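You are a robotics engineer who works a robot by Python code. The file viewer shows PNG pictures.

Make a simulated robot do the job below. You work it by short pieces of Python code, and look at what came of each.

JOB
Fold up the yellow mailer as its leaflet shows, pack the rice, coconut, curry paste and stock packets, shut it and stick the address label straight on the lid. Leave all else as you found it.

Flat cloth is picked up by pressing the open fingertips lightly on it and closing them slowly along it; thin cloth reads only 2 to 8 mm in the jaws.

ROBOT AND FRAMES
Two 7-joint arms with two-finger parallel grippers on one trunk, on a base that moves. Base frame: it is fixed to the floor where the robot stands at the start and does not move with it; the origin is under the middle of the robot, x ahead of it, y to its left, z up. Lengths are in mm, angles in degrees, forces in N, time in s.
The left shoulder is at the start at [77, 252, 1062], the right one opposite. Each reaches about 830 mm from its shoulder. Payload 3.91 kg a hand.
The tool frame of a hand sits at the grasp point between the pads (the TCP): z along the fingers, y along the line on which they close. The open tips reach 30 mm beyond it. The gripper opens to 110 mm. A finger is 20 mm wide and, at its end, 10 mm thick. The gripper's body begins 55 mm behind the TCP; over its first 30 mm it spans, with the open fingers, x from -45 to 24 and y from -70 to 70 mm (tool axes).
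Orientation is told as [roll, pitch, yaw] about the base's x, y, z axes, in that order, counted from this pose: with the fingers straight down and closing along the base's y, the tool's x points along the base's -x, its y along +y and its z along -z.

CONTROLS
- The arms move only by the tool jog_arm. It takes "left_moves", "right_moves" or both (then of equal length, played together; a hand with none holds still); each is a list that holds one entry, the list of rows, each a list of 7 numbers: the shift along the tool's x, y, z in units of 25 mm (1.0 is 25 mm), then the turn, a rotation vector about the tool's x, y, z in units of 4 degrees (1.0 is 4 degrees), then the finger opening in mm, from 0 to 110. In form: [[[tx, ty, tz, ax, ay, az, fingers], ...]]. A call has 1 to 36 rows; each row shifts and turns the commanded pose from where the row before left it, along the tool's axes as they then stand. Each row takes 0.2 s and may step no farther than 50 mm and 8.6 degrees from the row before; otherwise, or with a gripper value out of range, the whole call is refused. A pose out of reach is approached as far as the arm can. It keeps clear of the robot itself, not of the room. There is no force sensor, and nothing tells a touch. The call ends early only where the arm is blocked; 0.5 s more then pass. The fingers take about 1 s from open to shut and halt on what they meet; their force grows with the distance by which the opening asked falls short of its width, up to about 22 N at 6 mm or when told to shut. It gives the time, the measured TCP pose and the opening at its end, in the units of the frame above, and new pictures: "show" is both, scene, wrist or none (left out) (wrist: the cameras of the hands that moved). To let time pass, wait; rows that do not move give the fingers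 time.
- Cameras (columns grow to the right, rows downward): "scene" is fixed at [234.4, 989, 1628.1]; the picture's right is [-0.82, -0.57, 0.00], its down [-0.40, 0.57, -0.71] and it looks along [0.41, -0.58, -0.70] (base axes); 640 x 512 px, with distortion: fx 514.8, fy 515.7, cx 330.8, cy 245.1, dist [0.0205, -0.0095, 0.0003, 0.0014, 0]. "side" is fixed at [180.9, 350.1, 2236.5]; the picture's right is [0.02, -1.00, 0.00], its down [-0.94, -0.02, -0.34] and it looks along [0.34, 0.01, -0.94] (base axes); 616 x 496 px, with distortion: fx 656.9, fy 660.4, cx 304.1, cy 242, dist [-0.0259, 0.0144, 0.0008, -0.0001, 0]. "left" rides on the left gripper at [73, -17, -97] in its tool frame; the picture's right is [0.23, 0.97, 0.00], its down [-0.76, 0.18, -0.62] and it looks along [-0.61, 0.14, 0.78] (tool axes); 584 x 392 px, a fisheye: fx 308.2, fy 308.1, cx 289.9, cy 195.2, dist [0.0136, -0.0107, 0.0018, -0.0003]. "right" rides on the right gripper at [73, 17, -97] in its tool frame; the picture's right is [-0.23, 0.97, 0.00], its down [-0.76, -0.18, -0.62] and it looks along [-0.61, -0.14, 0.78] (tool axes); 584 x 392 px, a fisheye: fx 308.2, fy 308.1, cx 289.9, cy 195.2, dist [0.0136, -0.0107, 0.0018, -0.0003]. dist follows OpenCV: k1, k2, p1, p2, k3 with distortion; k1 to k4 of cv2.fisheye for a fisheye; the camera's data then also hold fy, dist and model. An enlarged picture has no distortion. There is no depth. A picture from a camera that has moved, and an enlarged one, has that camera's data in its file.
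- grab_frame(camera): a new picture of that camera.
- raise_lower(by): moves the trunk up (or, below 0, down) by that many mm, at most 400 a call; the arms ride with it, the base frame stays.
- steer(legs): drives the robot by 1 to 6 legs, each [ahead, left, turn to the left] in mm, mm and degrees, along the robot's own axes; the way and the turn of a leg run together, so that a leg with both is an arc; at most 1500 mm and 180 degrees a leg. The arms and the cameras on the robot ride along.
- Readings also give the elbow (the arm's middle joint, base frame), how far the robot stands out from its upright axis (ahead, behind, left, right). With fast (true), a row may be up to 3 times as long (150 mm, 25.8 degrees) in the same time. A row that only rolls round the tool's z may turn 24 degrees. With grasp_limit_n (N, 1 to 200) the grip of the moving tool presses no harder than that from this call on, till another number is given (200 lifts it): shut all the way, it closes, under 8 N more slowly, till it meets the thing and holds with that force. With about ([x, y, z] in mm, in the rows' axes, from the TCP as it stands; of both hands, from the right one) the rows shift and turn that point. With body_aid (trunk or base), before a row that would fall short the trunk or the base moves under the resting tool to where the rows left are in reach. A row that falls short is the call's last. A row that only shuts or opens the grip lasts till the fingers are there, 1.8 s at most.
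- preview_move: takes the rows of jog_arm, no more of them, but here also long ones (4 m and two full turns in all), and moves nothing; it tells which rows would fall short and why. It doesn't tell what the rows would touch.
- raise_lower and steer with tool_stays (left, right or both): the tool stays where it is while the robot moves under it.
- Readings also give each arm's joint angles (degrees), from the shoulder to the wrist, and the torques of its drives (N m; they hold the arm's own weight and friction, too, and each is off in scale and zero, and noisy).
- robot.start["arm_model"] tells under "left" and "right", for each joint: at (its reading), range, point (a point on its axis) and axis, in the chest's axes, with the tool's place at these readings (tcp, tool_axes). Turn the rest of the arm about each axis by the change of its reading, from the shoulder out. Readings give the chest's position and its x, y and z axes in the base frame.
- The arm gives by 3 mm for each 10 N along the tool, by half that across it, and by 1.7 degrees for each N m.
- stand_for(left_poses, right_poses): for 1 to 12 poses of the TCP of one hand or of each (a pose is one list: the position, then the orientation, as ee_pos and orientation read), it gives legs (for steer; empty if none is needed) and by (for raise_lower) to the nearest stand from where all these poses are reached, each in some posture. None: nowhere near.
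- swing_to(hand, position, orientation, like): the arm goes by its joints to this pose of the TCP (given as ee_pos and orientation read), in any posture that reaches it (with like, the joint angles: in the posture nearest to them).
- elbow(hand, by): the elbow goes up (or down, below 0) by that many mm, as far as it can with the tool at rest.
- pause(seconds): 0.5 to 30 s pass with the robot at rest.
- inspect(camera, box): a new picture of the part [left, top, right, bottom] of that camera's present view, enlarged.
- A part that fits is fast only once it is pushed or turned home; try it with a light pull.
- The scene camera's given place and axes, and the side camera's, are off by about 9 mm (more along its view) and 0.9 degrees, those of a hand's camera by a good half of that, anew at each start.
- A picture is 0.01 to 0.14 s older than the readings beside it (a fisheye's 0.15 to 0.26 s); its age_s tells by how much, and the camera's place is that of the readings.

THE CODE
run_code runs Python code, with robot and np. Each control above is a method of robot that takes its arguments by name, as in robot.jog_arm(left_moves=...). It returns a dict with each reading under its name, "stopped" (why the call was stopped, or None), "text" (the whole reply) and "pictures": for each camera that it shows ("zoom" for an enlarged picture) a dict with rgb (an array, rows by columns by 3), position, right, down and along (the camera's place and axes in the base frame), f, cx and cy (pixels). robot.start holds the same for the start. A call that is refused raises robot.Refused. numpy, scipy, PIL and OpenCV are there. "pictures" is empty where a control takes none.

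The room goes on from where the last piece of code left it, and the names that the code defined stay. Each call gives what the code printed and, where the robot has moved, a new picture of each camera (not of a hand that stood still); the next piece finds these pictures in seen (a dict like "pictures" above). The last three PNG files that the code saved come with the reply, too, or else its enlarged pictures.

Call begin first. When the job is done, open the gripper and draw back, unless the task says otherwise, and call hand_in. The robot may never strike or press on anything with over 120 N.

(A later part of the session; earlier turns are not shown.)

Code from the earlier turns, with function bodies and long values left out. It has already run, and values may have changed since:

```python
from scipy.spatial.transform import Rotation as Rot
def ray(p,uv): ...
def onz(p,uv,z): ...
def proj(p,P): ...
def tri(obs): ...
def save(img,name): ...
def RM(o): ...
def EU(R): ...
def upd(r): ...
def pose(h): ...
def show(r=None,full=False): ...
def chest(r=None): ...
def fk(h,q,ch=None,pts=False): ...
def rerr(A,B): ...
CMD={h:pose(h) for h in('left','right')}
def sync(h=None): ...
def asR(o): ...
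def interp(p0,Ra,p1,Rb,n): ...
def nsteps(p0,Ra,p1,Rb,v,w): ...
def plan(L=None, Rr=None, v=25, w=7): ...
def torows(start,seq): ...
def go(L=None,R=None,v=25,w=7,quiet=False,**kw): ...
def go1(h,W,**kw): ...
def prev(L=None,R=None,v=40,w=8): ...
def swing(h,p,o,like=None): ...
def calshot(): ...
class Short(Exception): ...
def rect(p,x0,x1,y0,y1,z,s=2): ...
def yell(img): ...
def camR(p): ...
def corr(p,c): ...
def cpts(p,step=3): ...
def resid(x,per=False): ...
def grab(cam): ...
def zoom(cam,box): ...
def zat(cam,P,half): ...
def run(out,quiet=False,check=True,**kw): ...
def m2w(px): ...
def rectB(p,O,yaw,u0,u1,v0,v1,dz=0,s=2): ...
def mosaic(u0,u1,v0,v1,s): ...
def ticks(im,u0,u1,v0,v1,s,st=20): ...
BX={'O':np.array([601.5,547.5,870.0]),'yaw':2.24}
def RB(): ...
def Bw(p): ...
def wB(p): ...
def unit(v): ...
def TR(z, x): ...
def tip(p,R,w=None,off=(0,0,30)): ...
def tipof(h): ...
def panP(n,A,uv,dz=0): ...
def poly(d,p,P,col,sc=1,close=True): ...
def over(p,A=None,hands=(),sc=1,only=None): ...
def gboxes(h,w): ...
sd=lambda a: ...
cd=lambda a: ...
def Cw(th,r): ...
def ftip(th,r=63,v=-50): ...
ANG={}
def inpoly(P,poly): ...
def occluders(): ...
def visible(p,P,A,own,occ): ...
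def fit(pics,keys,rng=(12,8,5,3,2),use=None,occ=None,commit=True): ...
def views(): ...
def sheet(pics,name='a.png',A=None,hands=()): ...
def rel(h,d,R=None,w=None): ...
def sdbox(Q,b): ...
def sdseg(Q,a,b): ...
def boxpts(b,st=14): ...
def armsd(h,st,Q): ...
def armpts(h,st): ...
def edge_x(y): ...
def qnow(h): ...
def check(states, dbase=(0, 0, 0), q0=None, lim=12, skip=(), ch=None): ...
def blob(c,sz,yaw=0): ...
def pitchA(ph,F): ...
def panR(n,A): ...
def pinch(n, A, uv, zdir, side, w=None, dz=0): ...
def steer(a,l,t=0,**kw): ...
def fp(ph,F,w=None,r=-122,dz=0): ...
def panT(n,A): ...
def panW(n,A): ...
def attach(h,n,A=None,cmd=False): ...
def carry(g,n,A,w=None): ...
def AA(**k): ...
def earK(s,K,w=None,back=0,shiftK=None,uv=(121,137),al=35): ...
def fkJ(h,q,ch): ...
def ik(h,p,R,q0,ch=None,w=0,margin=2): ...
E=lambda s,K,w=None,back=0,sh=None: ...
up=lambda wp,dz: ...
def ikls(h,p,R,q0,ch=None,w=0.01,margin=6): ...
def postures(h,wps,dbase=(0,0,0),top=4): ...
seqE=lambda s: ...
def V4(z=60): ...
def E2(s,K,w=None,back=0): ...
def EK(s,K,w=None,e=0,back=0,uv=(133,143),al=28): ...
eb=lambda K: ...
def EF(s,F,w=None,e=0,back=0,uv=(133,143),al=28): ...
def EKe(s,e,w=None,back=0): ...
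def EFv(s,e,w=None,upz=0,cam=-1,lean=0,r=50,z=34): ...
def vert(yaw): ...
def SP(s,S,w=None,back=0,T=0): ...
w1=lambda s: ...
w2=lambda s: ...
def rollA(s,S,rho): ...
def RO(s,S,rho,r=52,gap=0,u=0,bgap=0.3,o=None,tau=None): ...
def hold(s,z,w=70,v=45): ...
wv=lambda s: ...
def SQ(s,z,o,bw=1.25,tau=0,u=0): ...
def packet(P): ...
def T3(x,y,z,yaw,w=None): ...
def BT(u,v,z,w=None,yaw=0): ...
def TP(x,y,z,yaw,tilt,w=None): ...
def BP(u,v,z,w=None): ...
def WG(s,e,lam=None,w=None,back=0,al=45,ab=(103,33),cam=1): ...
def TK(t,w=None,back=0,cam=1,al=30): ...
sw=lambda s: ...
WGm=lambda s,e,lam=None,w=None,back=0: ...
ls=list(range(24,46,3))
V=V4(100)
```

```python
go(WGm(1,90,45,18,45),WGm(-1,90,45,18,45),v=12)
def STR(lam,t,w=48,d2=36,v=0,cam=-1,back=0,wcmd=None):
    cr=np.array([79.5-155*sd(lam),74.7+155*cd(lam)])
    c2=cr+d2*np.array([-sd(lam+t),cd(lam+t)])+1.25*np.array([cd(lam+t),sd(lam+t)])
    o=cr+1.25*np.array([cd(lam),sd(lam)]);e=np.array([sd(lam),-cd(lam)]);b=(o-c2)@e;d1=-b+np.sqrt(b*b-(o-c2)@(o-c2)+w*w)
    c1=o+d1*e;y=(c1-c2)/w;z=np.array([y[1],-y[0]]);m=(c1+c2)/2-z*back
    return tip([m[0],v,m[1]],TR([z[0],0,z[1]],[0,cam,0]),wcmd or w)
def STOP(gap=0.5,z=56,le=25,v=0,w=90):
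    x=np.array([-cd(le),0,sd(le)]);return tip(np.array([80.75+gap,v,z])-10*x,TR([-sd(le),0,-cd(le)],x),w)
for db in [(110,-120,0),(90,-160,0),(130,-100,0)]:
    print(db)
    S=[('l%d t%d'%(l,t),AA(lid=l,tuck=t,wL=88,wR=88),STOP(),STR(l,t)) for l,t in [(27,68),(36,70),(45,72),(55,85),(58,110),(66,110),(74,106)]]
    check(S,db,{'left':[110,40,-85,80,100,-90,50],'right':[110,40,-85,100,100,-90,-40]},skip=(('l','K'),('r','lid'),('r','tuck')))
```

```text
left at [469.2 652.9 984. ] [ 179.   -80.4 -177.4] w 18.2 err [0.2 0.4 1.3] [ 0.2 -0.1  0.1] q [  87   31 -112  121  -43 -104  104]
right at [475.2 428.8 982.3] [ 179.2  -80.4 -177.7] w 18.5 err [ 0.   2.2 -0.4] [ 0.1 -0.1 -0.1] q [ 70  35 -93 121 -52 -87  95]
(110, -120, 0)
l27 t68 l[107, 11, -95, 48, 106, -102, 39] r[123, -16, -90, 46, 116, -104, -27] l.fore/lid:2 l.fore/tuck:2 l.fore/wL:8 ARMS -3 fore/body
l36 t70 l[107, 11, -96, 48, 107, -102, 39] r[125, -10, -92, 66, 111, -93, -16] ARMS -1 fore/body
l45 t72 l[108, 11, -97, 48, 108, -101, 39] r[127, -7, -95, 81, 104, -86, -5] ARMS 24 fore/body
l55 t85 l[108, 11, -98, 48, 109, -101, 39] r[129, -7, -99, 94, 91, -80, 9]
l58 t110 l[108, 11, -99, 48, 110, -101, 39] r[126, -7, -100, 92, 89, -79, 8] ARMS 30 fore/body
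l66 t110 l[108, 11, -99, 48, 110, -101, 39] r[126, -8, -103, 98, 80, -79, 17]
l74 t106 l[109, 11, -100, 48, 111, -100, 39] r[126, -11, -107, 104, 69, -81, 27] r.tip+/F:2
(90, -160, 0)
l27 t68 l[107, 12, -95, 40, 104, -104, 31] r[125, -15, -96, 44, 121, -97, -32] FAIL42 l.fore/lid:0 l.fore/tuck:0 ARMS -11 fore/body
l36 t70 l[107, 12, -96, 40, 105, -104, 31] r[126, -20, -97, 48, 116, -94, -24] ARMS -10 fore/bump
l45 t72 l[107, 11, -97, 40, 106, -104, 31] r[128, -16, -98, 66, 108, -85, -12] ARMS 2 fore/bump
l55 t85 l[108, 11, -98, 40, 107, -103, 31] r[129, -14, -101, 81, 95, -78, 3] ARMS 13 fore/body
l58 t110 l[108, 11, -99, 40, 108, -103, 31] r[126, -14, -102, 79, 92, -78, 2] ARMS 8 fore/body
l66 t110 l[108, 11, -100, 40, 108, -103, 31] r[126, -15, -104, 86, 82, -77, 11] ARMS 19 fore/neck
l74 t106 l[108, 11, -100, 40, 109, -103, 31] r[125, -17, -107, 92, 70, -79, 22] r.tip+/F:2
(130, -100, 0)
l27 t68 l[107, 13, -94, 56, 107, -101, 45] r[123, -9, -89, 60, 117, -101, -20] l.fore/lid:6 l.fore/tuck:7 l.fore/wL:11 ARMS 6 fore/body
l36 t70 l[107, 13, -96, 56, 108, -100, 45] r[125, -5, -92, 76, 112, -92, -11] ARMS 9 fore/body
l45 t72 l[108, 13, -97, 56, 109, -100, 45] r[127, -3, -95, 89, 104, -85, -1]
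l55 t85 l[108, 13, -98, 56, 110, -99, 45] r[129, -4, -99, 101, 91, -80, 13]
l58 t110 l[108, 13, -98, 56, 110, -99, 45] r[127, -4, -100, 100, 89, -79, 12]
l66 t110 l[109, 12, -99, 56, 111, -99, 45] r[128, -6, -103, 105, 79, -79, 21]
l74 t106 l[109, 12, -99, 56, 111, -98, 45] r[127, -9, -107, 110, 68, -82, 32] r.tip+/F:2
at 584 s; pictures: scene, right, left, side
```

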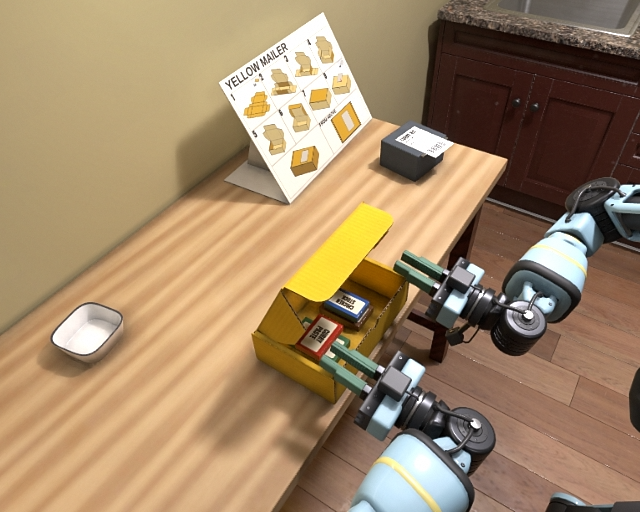

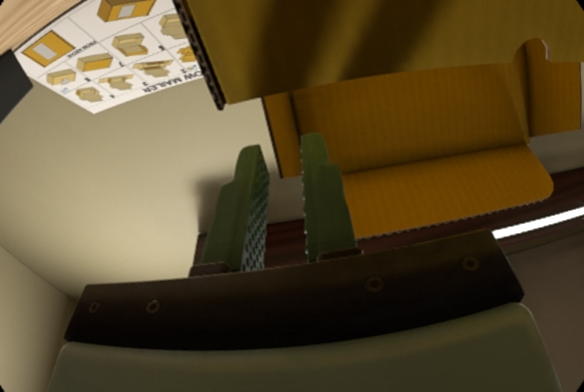

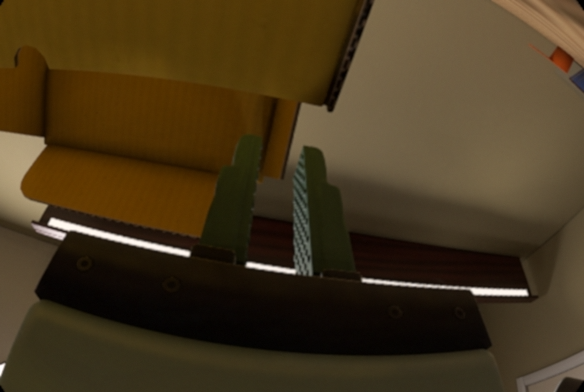

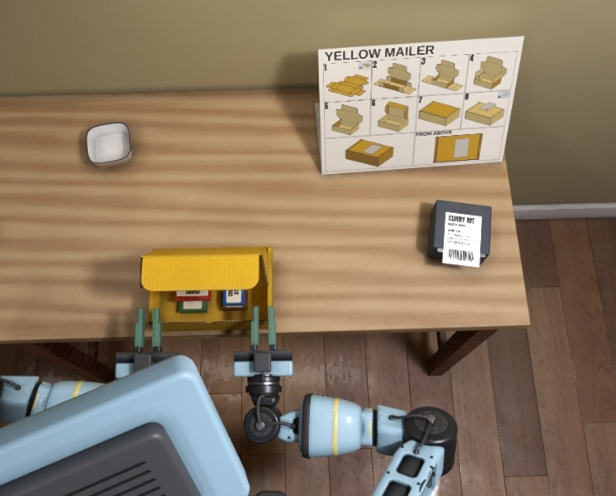

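```python
def STOP(gap=0.5,z=44,le=22,v=0,w=60,sl=30,up=0):
    Q=Rot.from_euler('x',-sl,degrees=True).as_matrix()
    x=Q@np.array([-cd(le),0,sd(le)]);zz=Q@np.array([-sd(le),0,-cd(le)])
    return tip(np.array([80.75+gap,v,z+up])-10*x,TR(zz,x),w)
print(np.round(STOP()[1][:,2],2))
for db in [(120,0,0),(110,-40,0),(130,-60,0)]:
    print(db)
    S=[('l%d t%d'%(l,t),AA(lid=l,tuck=t,wL=88,wR=88),STOP(),STR(l,t)) for l,t in [(27,68),(36,70),(45,72),(55,85),(58,110),(66,110),(74,106)]]
    check(S,db,{'left':[110,40,-85,80,100,-90,50],'right':[110,40,-85,100,100,-90,-40]},skip=(('l','K'),('r','lid'),('r','tuck')),lim=25)
```

```text
[-0.4 -0.5 -0.8]
(120, 0, 0)
l27 t68 l[97, 12, -81, 55, 112, -85, 35] r[123, 8, -90, 77, 117, -101, -20] l.body/K:23 l.body/lid:23 l.cam/lid:8
l36 t70 l[97, 12, -80, 55, 111, -85, 35] r[125, 12, -92, 92, 111, -92, -12] l.body/K:23 l.body/lid:23 l.cam/lid:23
l45 t72 l[97, 12, -80, 55, 111, -85, 35] r[127, 14, -95, 104, 103, -86, -3] l.body/K:23 l.body/lid:23
l55 t85 l[97, 12, -80, 55, 111, -85, 35] r[128, 14, -99, 116, 88, -81, 11] l.body/K:23 l.body/lid:23
l58 t110 l[96, 12, -80, 55, 111, -85, 35] r[127, 14, -101, 115, 85, -80, 10] l.body/K:23 l.body/lid:23
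l66 t110 l[96, 12, -79, 55, 111, -85, 35] r[126, 12, -104, 121, 74, -80, 20] l.body/K:23 l.body/lid:23
l74 t106 l[96, 12, -79, 55, 110, -85, 35] r[125, 9, -109, 126, 62, -84, 31] l.body/K:23 l.body/lid:23 r.tip+/F:2
(110, -40, 0)
l27 t68 l[97, 16, -81, 54, 113, -87, 31] r[123, 0, -90, 67, 117, -102, -23] l.body/K:23 l.body/lid:23 l.cam/lid:8 l.fore/lid:21 l.fore/wL:21
l36 t70 l[97, 16, -80, 54, 112, -87, 31] r[125, 5, -92, 83, 111, -92, -14] l.body/K:23 l.body/lid:23 l.cam/lid:23
l45 t72 l[97, 16, -80, 54, 112, -87, 31] r[127, 7, -95, 96, 103, -85, -4] l.body/K:23 l.body/lid:23
l55 t85 l[97, 16, -80, 54, 112, -87, 31] r[129, 7, -100, 108, 89, -80, 10] l.body/K:23 l.body/lid:23
l58 t110 l[97, 16, -80, 54, 112, -87, 31] r[127, 7, -101, 107, 86, -79, 9] l.body/K:23 l.body/lid:23
l66 t110 l[97, 16, -80, 54, 112, -87, 32] r[127, 5, -104, 113, 76, -79, 19] l.body/K:23 l.body/lid:23
l74 t106 l[97, 16, -79, 54, 112, -87, 32] r[126, 2, -108, 119, 64, -82, 30] l.body/K:23 l.body/lid:23 r.tip+/F:2
(130, -60, 0)
l27 t68 l[96, 22, -81, 64, 113, -85, 34] r[123, -1, -89, 69, 117, -100, -19] l.body/K:23 l.body/lid:23 l.cam/lid:8
l36 t70 l[96, 22, -81, 64, 113, -85, 35] r[125, 2, -92, 84, 112, -92, -10] l.body/K:23 l.body/lid:23 l.cam/lid:23
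l45 t72 l[96, 22, -81, 64, 112, -85, 35] r[127, 4, -95, 96, 104, -85, 0] l.body/K:23 l.body/lid:23
l55 t85 l[96, 22, -80, 64, 112, -85, 35] r[129, 3, -99, 108, 90, -80, 13] l.body/K:23 l.body/lid:23
l58 t110 l[96, 22, -80, 64, 112, -85, 35] r[127, 3, -100, 107, 87, -79, 12] l.body/K:23 l.body/lid:23
l66 t110 l[96, 22, -80, 64, 112, -86, 35] r[128, 1, -104, 113, 77, -80, 22] l.body/K:23 l.body/lid:23
l74 t106 l[96, 22, -80, 64, 112, -86, 35] r[127, -3, -108, 118, 66, -83, 33] l.body/K:23 l.body/lid:23 r.tip+/F:2
at 584 s; pictures: none, as the robot has not moved
```

```python
La=(np.array([480,780,1020.]),None,30);Ra=(np.array([490,300,1020.]),None,30)
Lb=(np.array([500,830,1130.]),[0,0,0],60);Rb=(np.array([500,260,1130.]),[0,0,0],48)
prev([La,Lb],[Ra,Rb])
go([La,Lb],[Ra,Rb],v=25,w=7)
show(full=True)
```

```text
17 rows: every row is in reach
left at [ 500.1  827.9 1131. ] [ 0.2 -0.3 -0.1] w 60.1 err [ 0.1 -2.1  1. ] [ 0.2 -0.3 -0.1] q [ 128   50  -91   95  102 -101   46]
right at [ 501.2  261.4 1130.4] [ 0.1 -0.4  0.2] w 48.6 err [1.2 1.4 0.4] [ 0.1 -0.4  0.2] q [ 119   47  -78   94   97 -107   48]
t 589.8 stopped None
  left [500.1, 827.9, 1131.0] [0.2, -0.3, -0.1] w 60.1 q [128.5, 49.9, -91.0, 95.3, 101.9, -100.9, 46.5] elb [271.7, 1024.5, 1257.6]
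  right [501.2, 261.4, 1130.4] [0.1, -0.4, 0.2] w 48.6 q [119.4, 47.2, -78.3, 94.1, 96.8, -106.8, 48.0] elb [284.0, 64.1, 1228.5]
  base [-11.9, 538.9, -0.3] chest [22.7, 540.7, 1194.7] [0.3638, -0.002, 0.9315] trunk [-445.0, 69.0] out [562.0, 280.0, 556.0, 550.0]
at 590 s; pictures: scene, right, left, side
```

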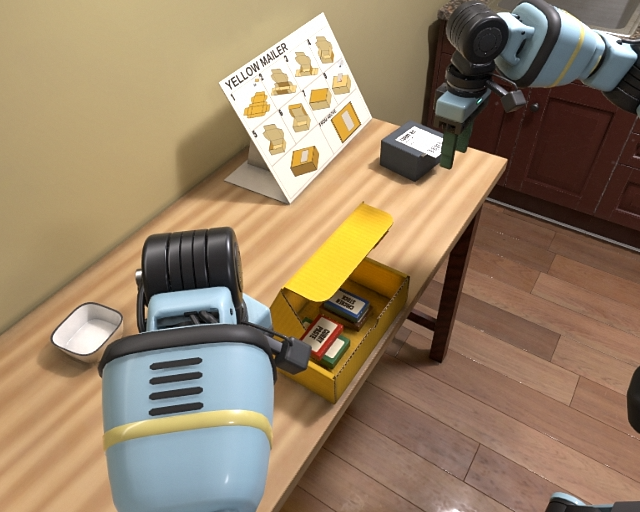

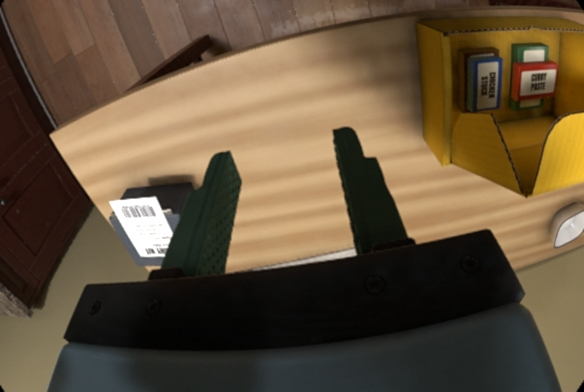

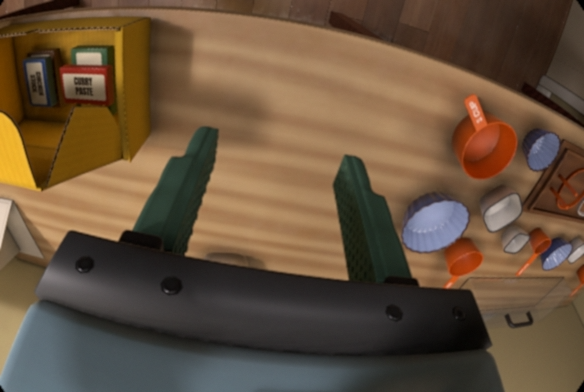

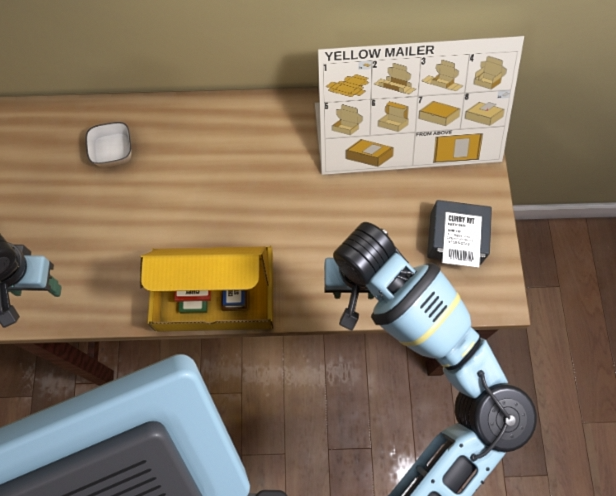

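```python
V=V4(100);A=fit(V,['x','y','yaw','lid','wL','wR','tuck'],rng=(6,4,3,2),commit=True)
steer(115,-10)
SP=lambda **k:STOP(le=28,**k)
S1=SP(gap=25,v=130,up=130);S2=SP(gap=20,v=0,up=20);S3=SP(gap=6)
R1=(Bw([-20,-200,320]),STR(27,66)[1],48);R2=STR(27,66,back=45)
check([('a',ANG,S1,R1),('b',ANG,SP(gap=22,v=65,up=75),R2),('c',ANG,S2,R2),('d',ANG,S3,STR(27,66))],q0={'left':[97,16,-80,54,112,-87,31],'right':[123,0,-90,67,117,-102,-23]},lim=20,skip=(('l','K'),))
prev([S1,S2,S3],[R1,R2,R2])
```

```text
fit {'x': 562.2, 'y': 541.0, 'yaw': 1.6, 'lid': 25.8, 'wL': 81.6, 'wR': 82.5, 'tuck': 65.5} n [273, 295, 306, 425] med 0.43
base [104.7, 530.3, -0.3] stopped None
a l[110, 19, -80, 42, 121, -109, 25] r[137, 35, -95, 90, 127, -110, -32]
b l[106, 12, -82, 39, 120, -102, 25] r[131, 3, -97, 64, 127, -103, -29]
c l[102, -2, -83, 22, 117, -99, 19] r[131, 3, -97, 64, 127, -103, -29] l.fore/lid:3 l.fore/tuck:6 l.fore/wL:6
d l[99, 4, -82, 34, 116, -94, 24] r[128, 5, -98, 72, 124, -97, -26] l.fore/lid:9 l.fore/tuck:13 l.fore/wL:9 r.tip-/lid:-2 r.tip+/tuck:-2
19 rows: every row is in reach
at 592 s; pictures: scene, right, left, side, 1002_zoom.png, 1004_zoom.png
```

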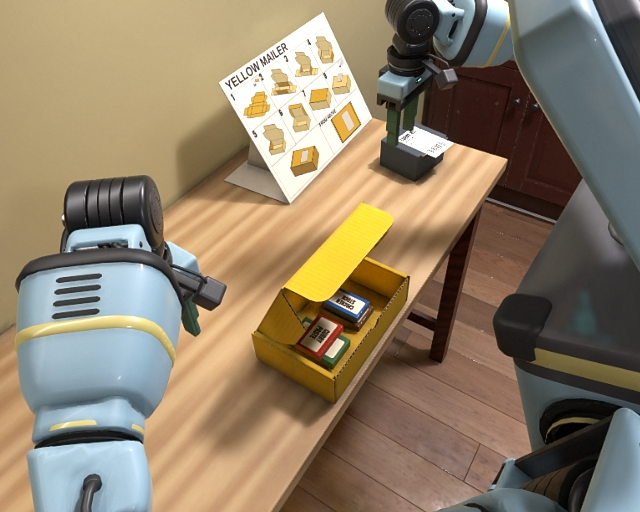

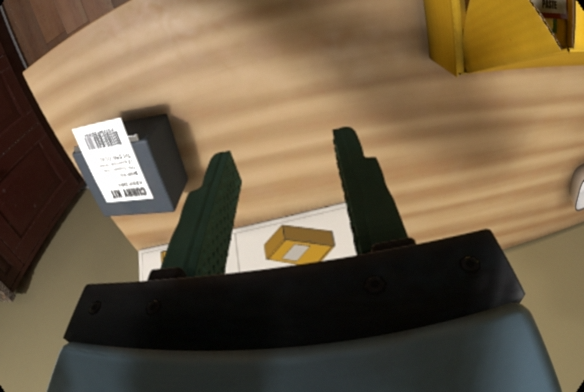

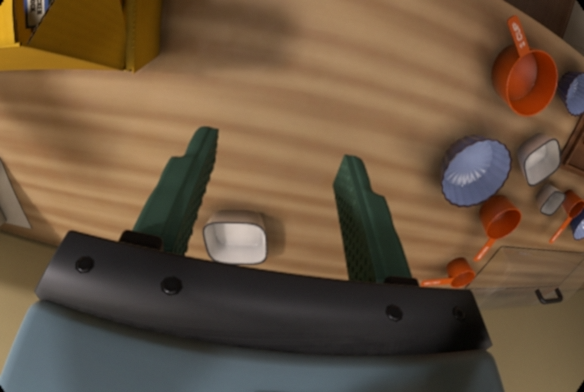

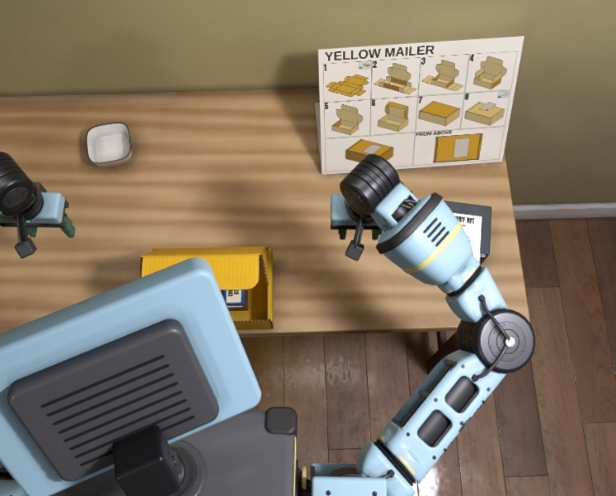

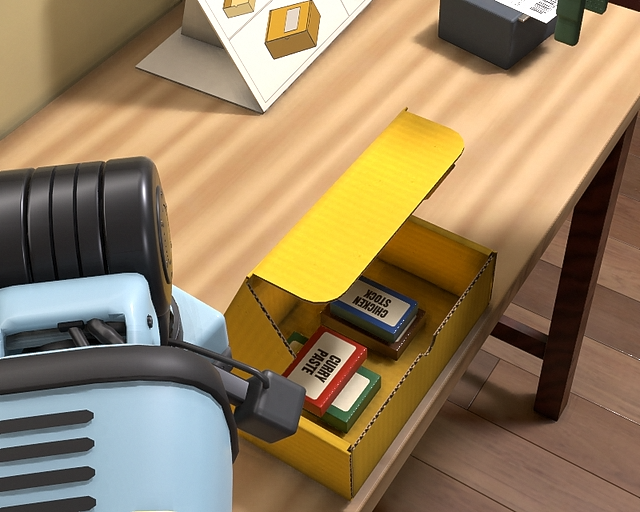

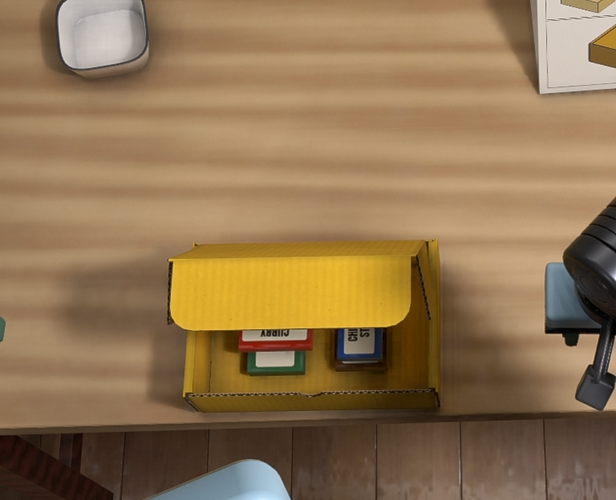

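```python
R2=STR(25,66,back=40)
go(None,[R1,R2],v=30,w=8)
V=V4(100);A=fit(V,['lid','wL','wR','tuck'],rng=(8,5,3,2),commit=True);sheet(V,'a.png')
```

```text
right at [ 587.6  543.7 1141.8] [20.7  0.4 91.7] w 48.6 err [ 0.4  2.  -1.1] [-0.4  0.2  0.1] q [ 134    0 -101   60  132 -104  -32]
fit {'lid': 25.8, 'wL': 79.5, 'wR': 82.0, 'tuck': 64.4} n [81, 410, 32, 173] med 0.31
at 596 s; pictures: scene, right, side, a.png
```

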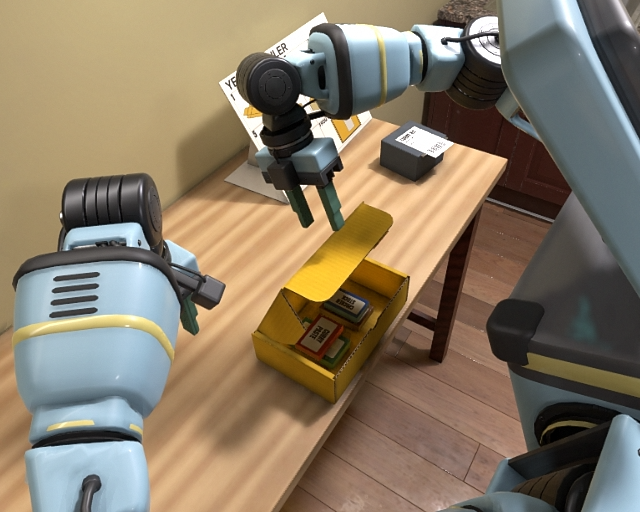

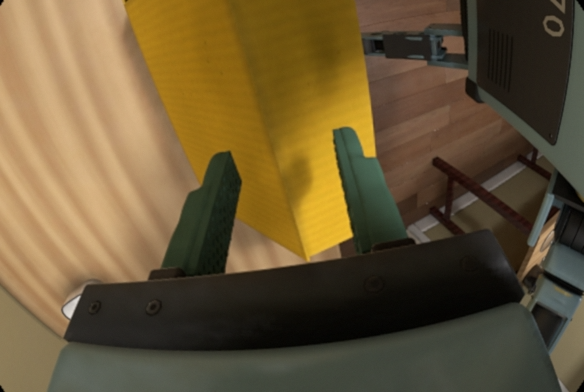

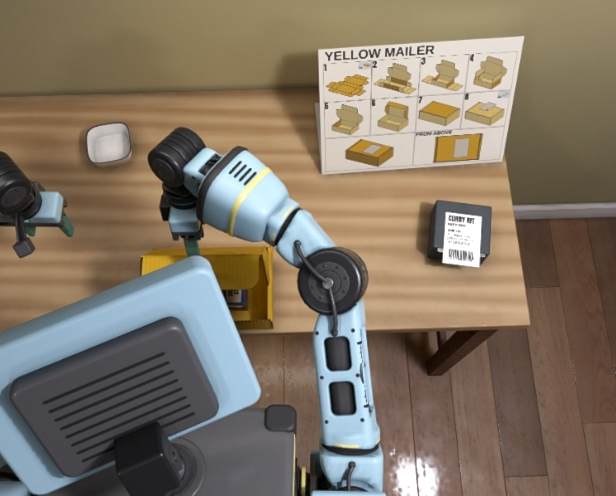

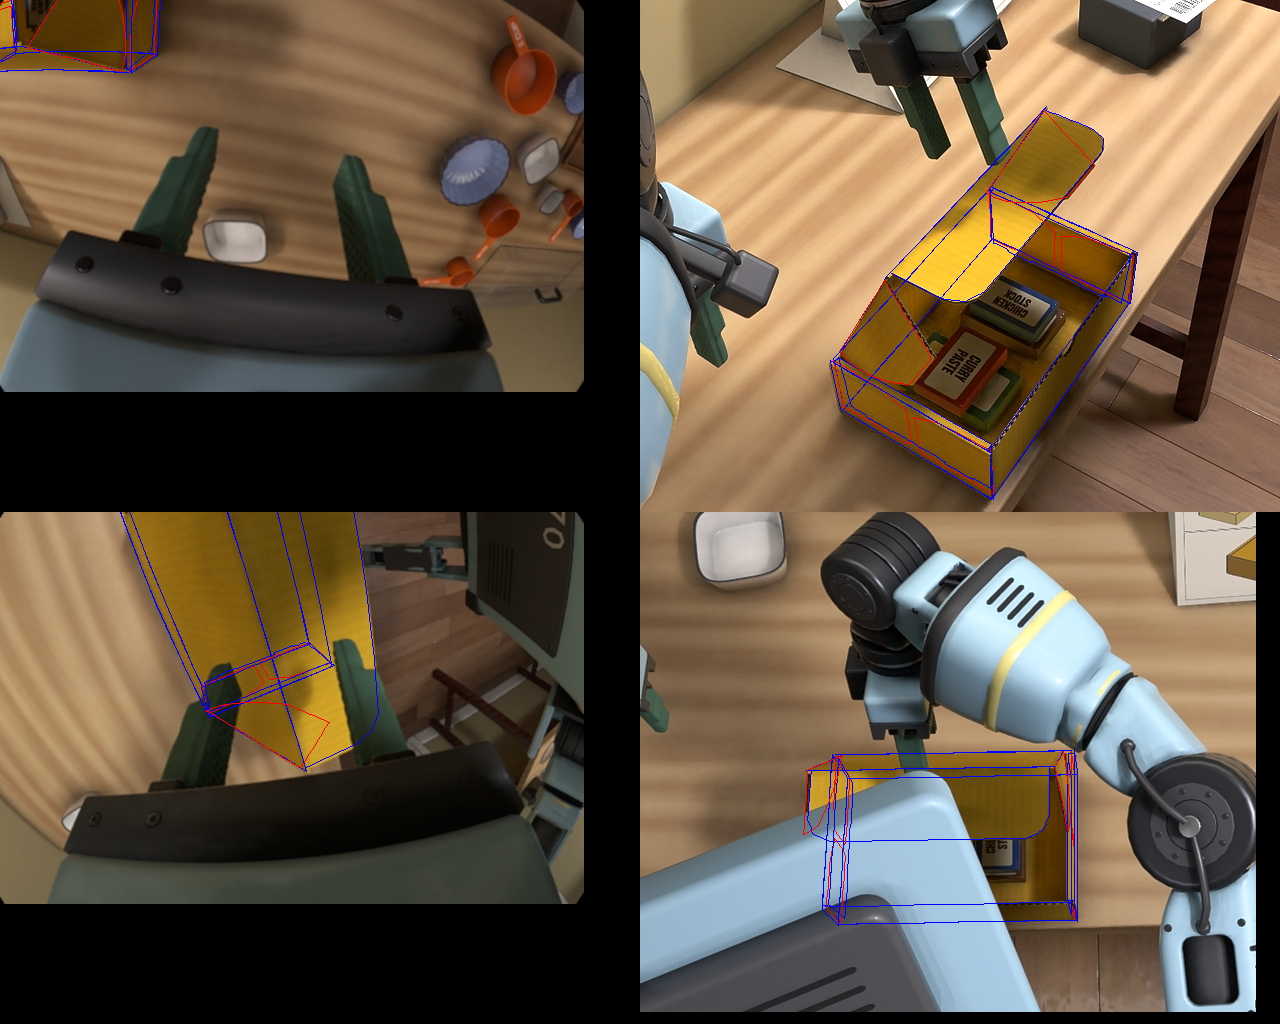

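```python
path=[STR(25,64,back=6)]+[STR(l,t) for l,t in zip(np.linspace(26,52,14),np.linspace(65,74,14))]
go(None,path,v=10,w=4)
ANG.update(lid=52,tuck=73,wL=88,wR=88)
V=V4(100);A=fit(V,['x','y','yaw','lid','wL','wR','tuck'],rng=(8,5,3,2),commit=True);sheet(V,'a.png')
```

```text
right at [ 509.3  539.3 1054.4] [-9.7  0.1 91.7] w 48.5 err [ 0.9 -0.2  0.8] [-0.1  0.   0.1] q [ 141   10 -109  109  104  -69    1]
fit {'x': 562.7, 'y': 543.4, 'yaw': 1.8, 'lid': 54.4, 'wL': 88.6, 'wR': 88.0, 'tuck': 77.5} n [35, 184, 37, 29] med 0.5
at 600 s; pictures: scene, right, side, a.png
```

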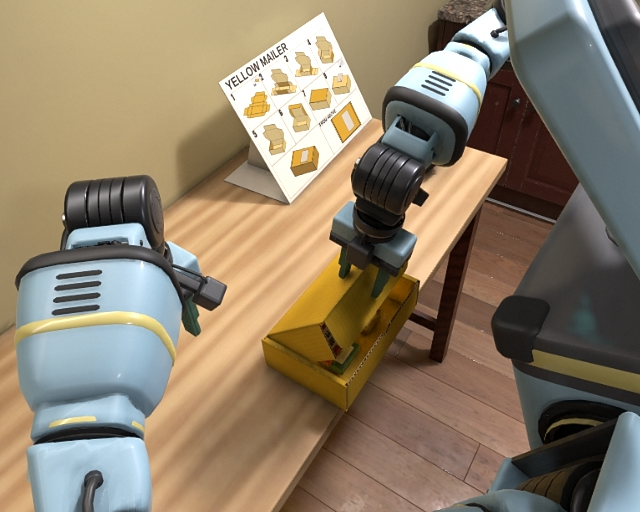

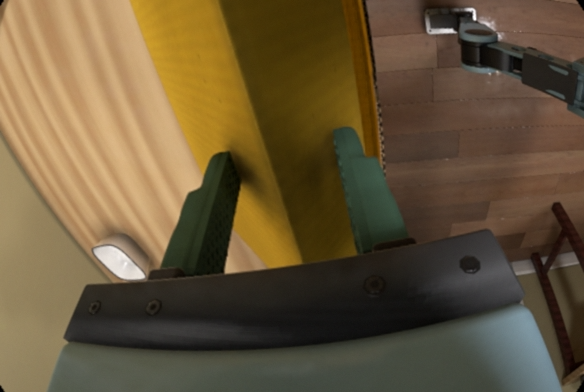

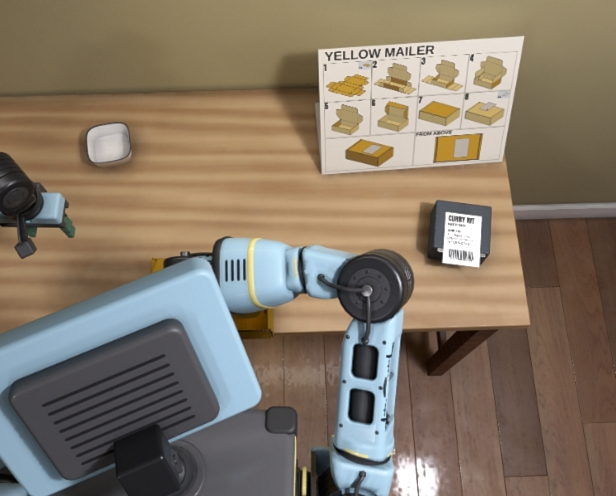

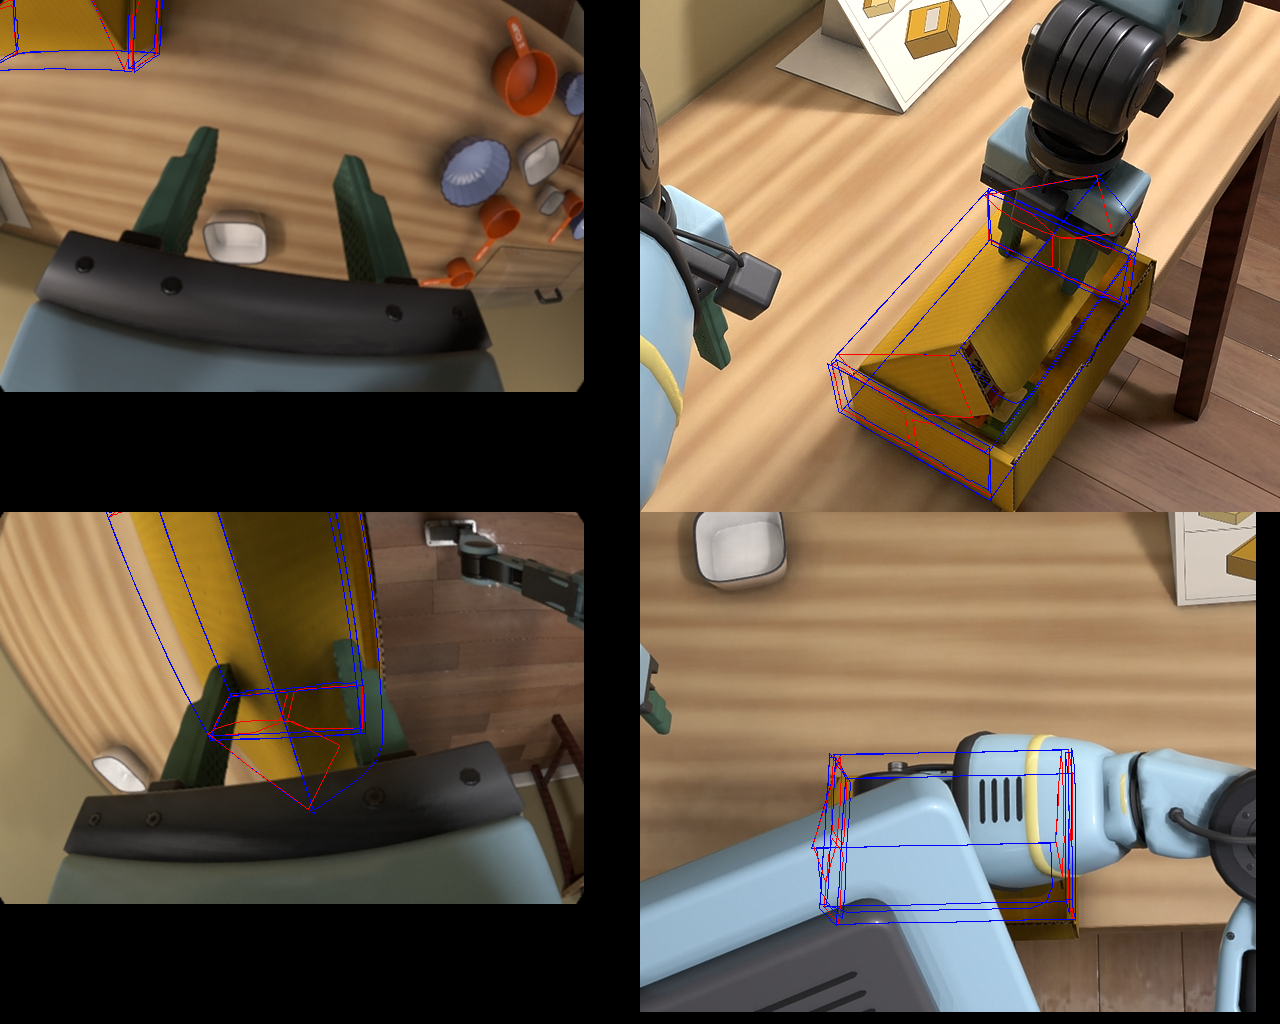

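```python
BX['O'][0]=540;BX['O'][1]=541;ANG.update(lid=47,tuck=85)
A=fit(V[:3],['x','y','yaw','lid','tuck'],rng=(12,8,5,3,2),commit=True);sheet(V,'a.png')
print(wB(tipof('right')))
sheet([zat('scene',Bw([-20,60,90]),70)],'b.png',A=False)
```

```text
fit {'x': 541.8, 'y': 542.3, 'yaw': 1.8, 'lid': 46.3, 'tuck': 102.8} n [78, 357, 106] med 0.4
[-586.3 -526.  -715.2]
at 600 s; pictures: a.png, b.png
```

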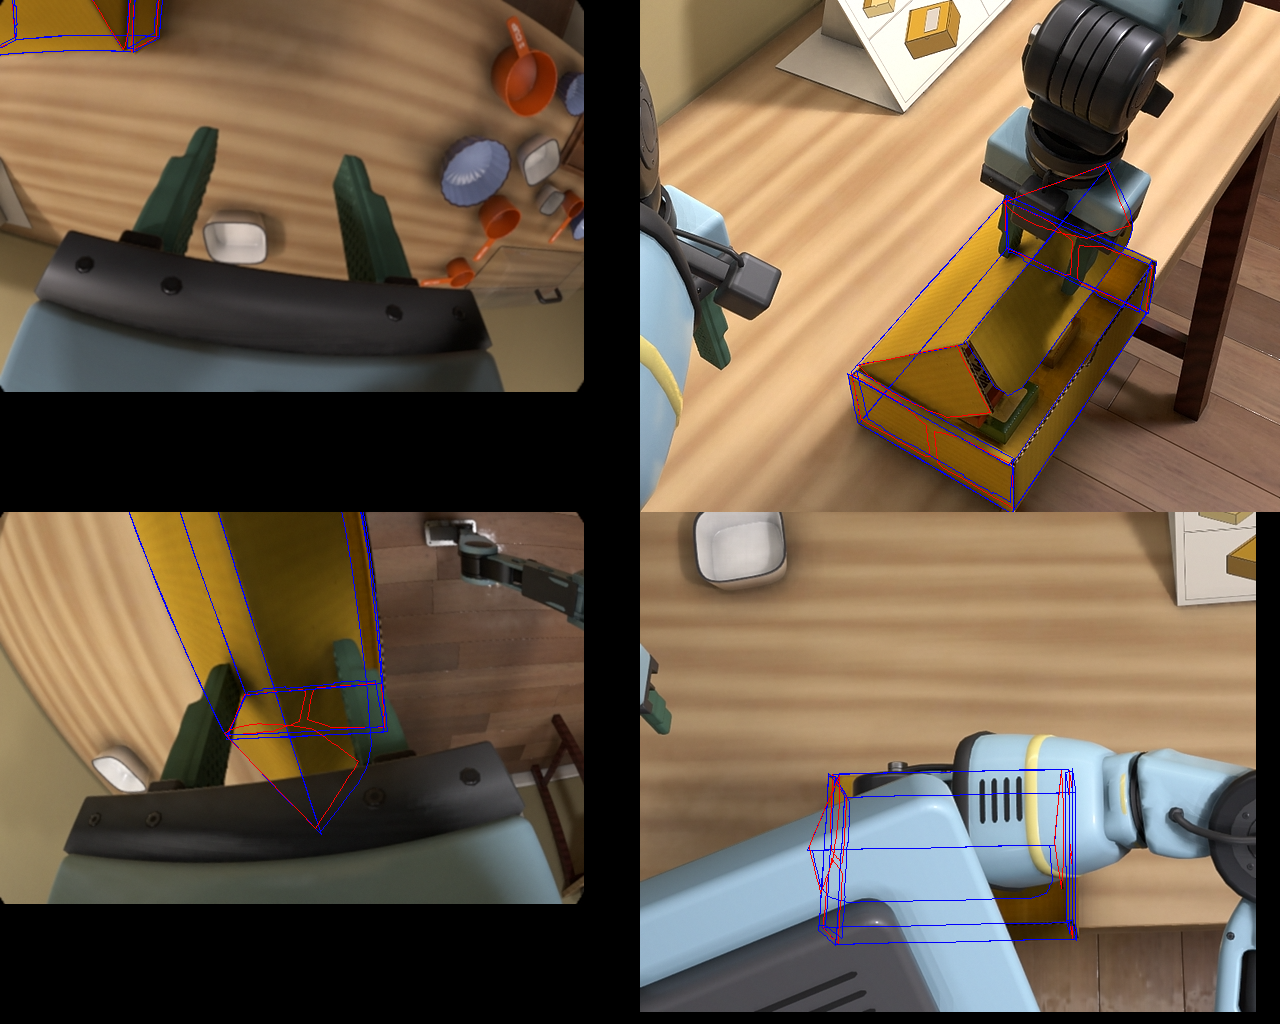

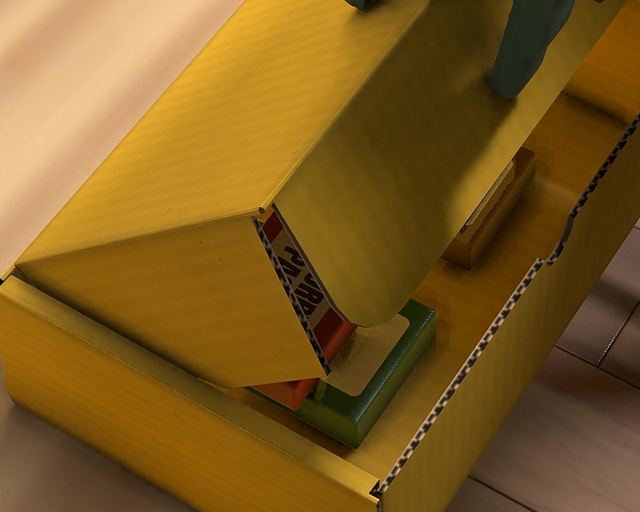

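```python
print(tipof('right'))
r=upd(robot.elbow(hand='right',by=-110));show(full=True)
sheet([zat('scene',Bw([-20,-113,100]),45),zat('side',Bw([10,-113,100]),60)],'b.png',A=False)
```

```text
[-27.5  -2.  154.8]
t 601.4 stopped None
  left [610.9, 817.1, 1132.1] [0.1, -0.3, -0.2] w 60.1 q [131.1, 49.9, -93.9, 95.3, 103.3, -99.7, 46.2] elb [383.6, 1014.5, 1261.7]
  right [509.4, 540.0, 1053.4] [-9.7, 0.1, 91.6] w 48.3 q [120.3, 13.0, -89.0, 109.0, 89.4, -90.7, 4.0] elb [481.9, 230.5, 1237.2]
  base [105.0, 530.3, -0.3] chest [135.7, 530.3, 1192.2] [0.3678, -0.0019, 0.9299] trunk [-445.0, 69.0] out [557.0, 280.0, 557.0, 351.0]
at 602 s; pictures: scene, side, b.png
```

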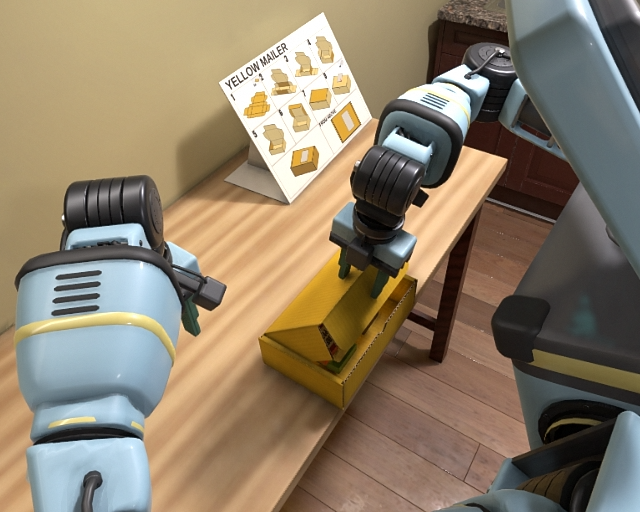

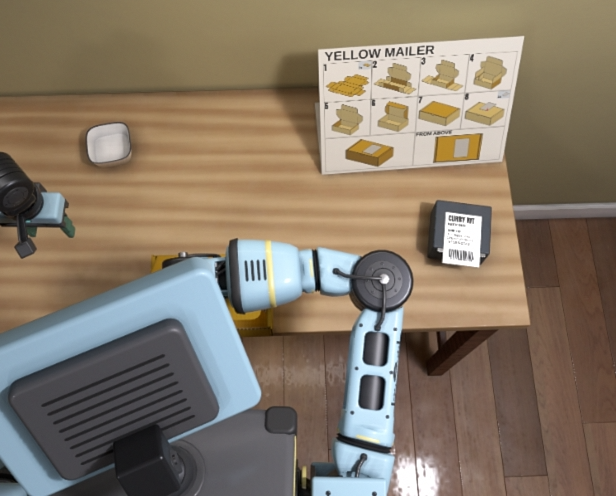

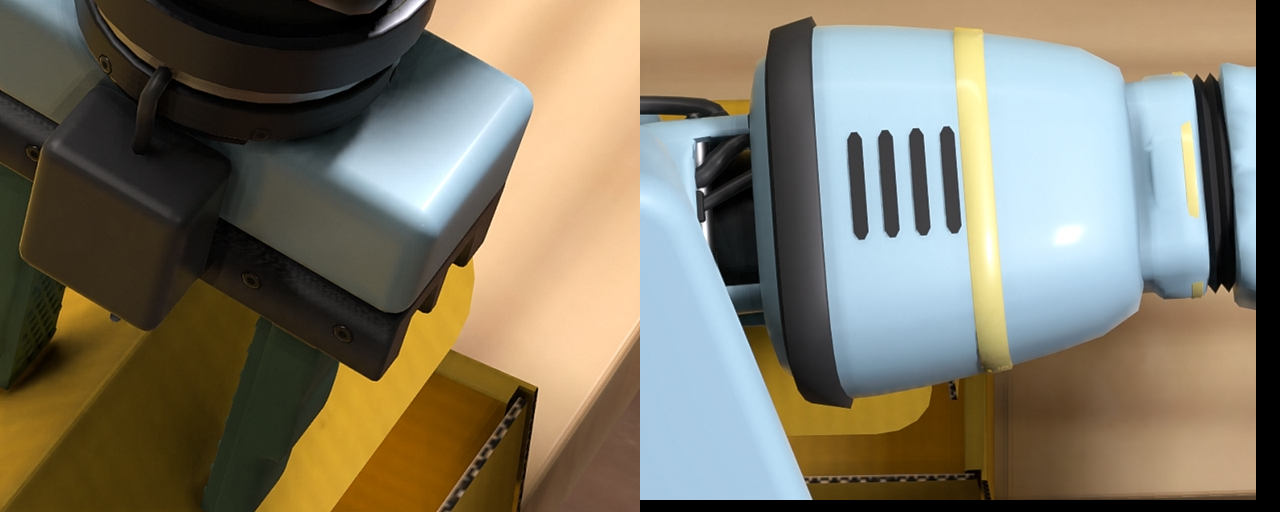

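```python
BX['O'][0]=547;ANG.update(lid=48,tuck=96)
V=V4(100);A=fit(V[:3],['x','y','yaw','lid','tuck'],rng=(10,8,5,3,2),commit=True)
sheet([V[1],V[2],zat('side',Bw([-30,-113,100]),40),zat('scene',Bw([0,113,90]),50)],'a.png')
print(tipof('right'))
```

```text
fit {'x': 547.2, 'y': 542.6, 'yaw': 1.4, 'lid': 48.2, 'tuck': 96.1} n [80, 361, 98] med 0.51
[-32.8  -1.7 153.8]
at 602 s; pictures: a.png
```

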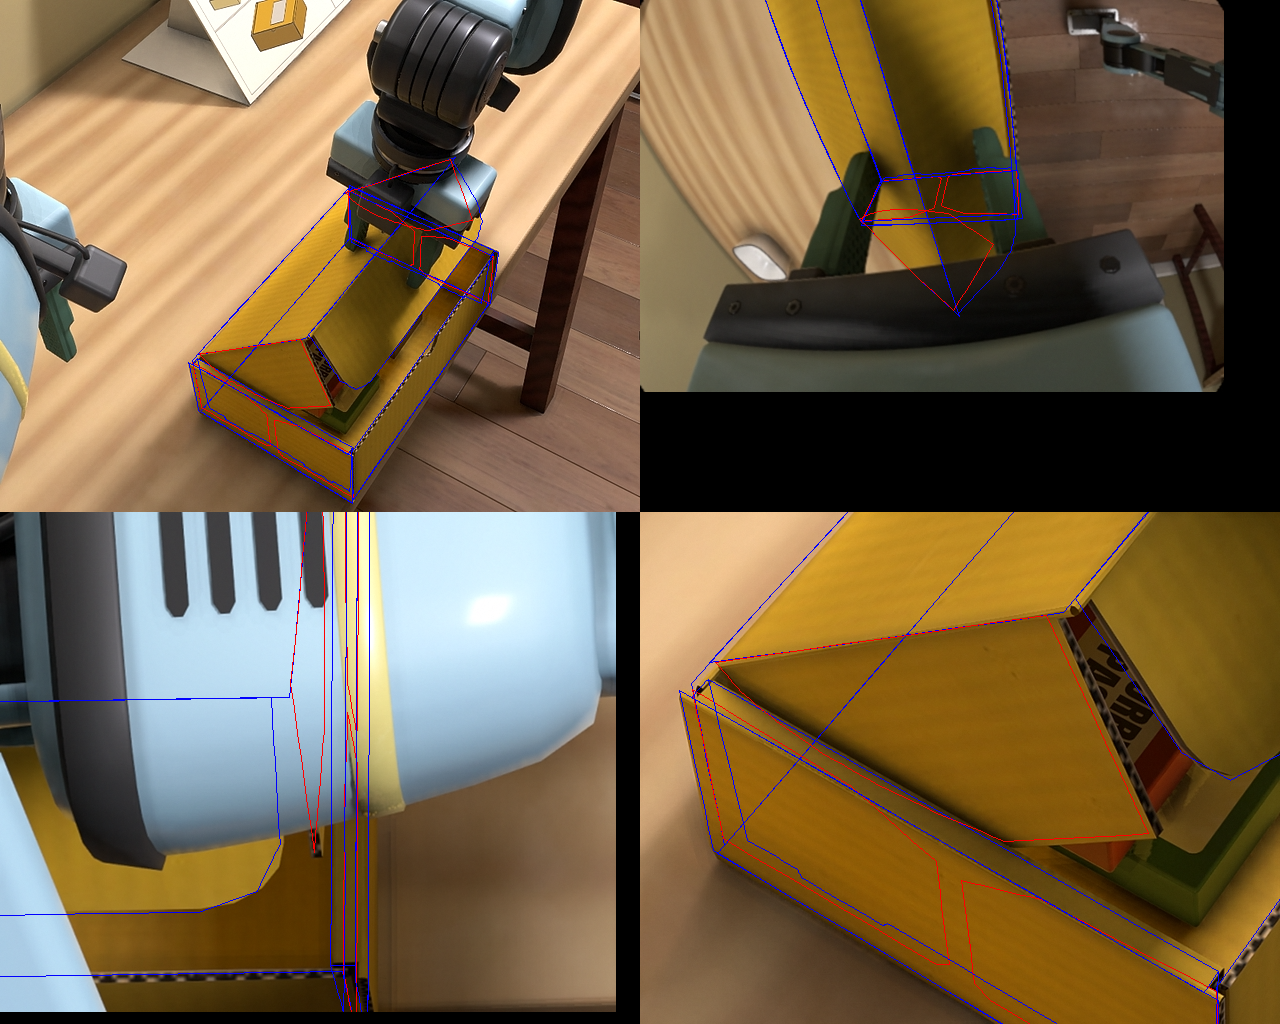

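```python
SP=lambda **k:STOP(le=22,**k)
S1=SP(gap=30,v=130,up=120);S2=SP(gap=26,v=0,up=25);S3=SP(gap=12)
Rn=(CMD['right'][0],CMD['right'][1],48)
check([('a',ANG,S1,Rn),('b',ANG,SP(gap=28,v=65,up=72),Rn),('c',ANG,S2,Rn),('d',ANG,S3,Rn)],q0={'left':[97,16,-80,54,112,-87,31]},lim=20,skip=(('r','lid'),('r','tuck')))
go([S1,S2,S3],None,v=22,w=7)
V=V4(100);A=fit(V[:3],['x','y','yaw','lid','tuck'],rng=(8,5,3,2),commit=True)
sheet(V,'a.png');print(tipof('left'),tipof('right'))
```

```text
a l[108, 27, -78, 58, 119, -100, 32] r[122, 13, -90, 109, 90, -89, 4]
b l[104, 20, -80, 56, 117, -93, 33] r[123, 13, -91, 109, 91, -88, 4]
c l[101, 11, -81, 49, 114, -88, 32] r[123, 13, -92, 109, 91, -88, 4]
d l[98, 13, -81, 54, 113, -85, 34] r[124, 13, -93, 109, 92, -87, 4]
left at [657.7 555.5 933.6] [-31.9  19.  -10.1] w 60.1 err [-2.4 -2.  -1.2] [ 0.   0.1 -0.1] q [102  13 -90  54 121 -81  32]
fit {'x': 546.9, 'y': 541.7, 'yaw': 1.7, 'lid': 48.0, 'tuck': 96.1} n [63, 212, 98] med 0.36
[99.8 -3.3 39.5] [-32.5  -0.7 153.8]
at 606 s; pictures: scene, left, side, a.png
```

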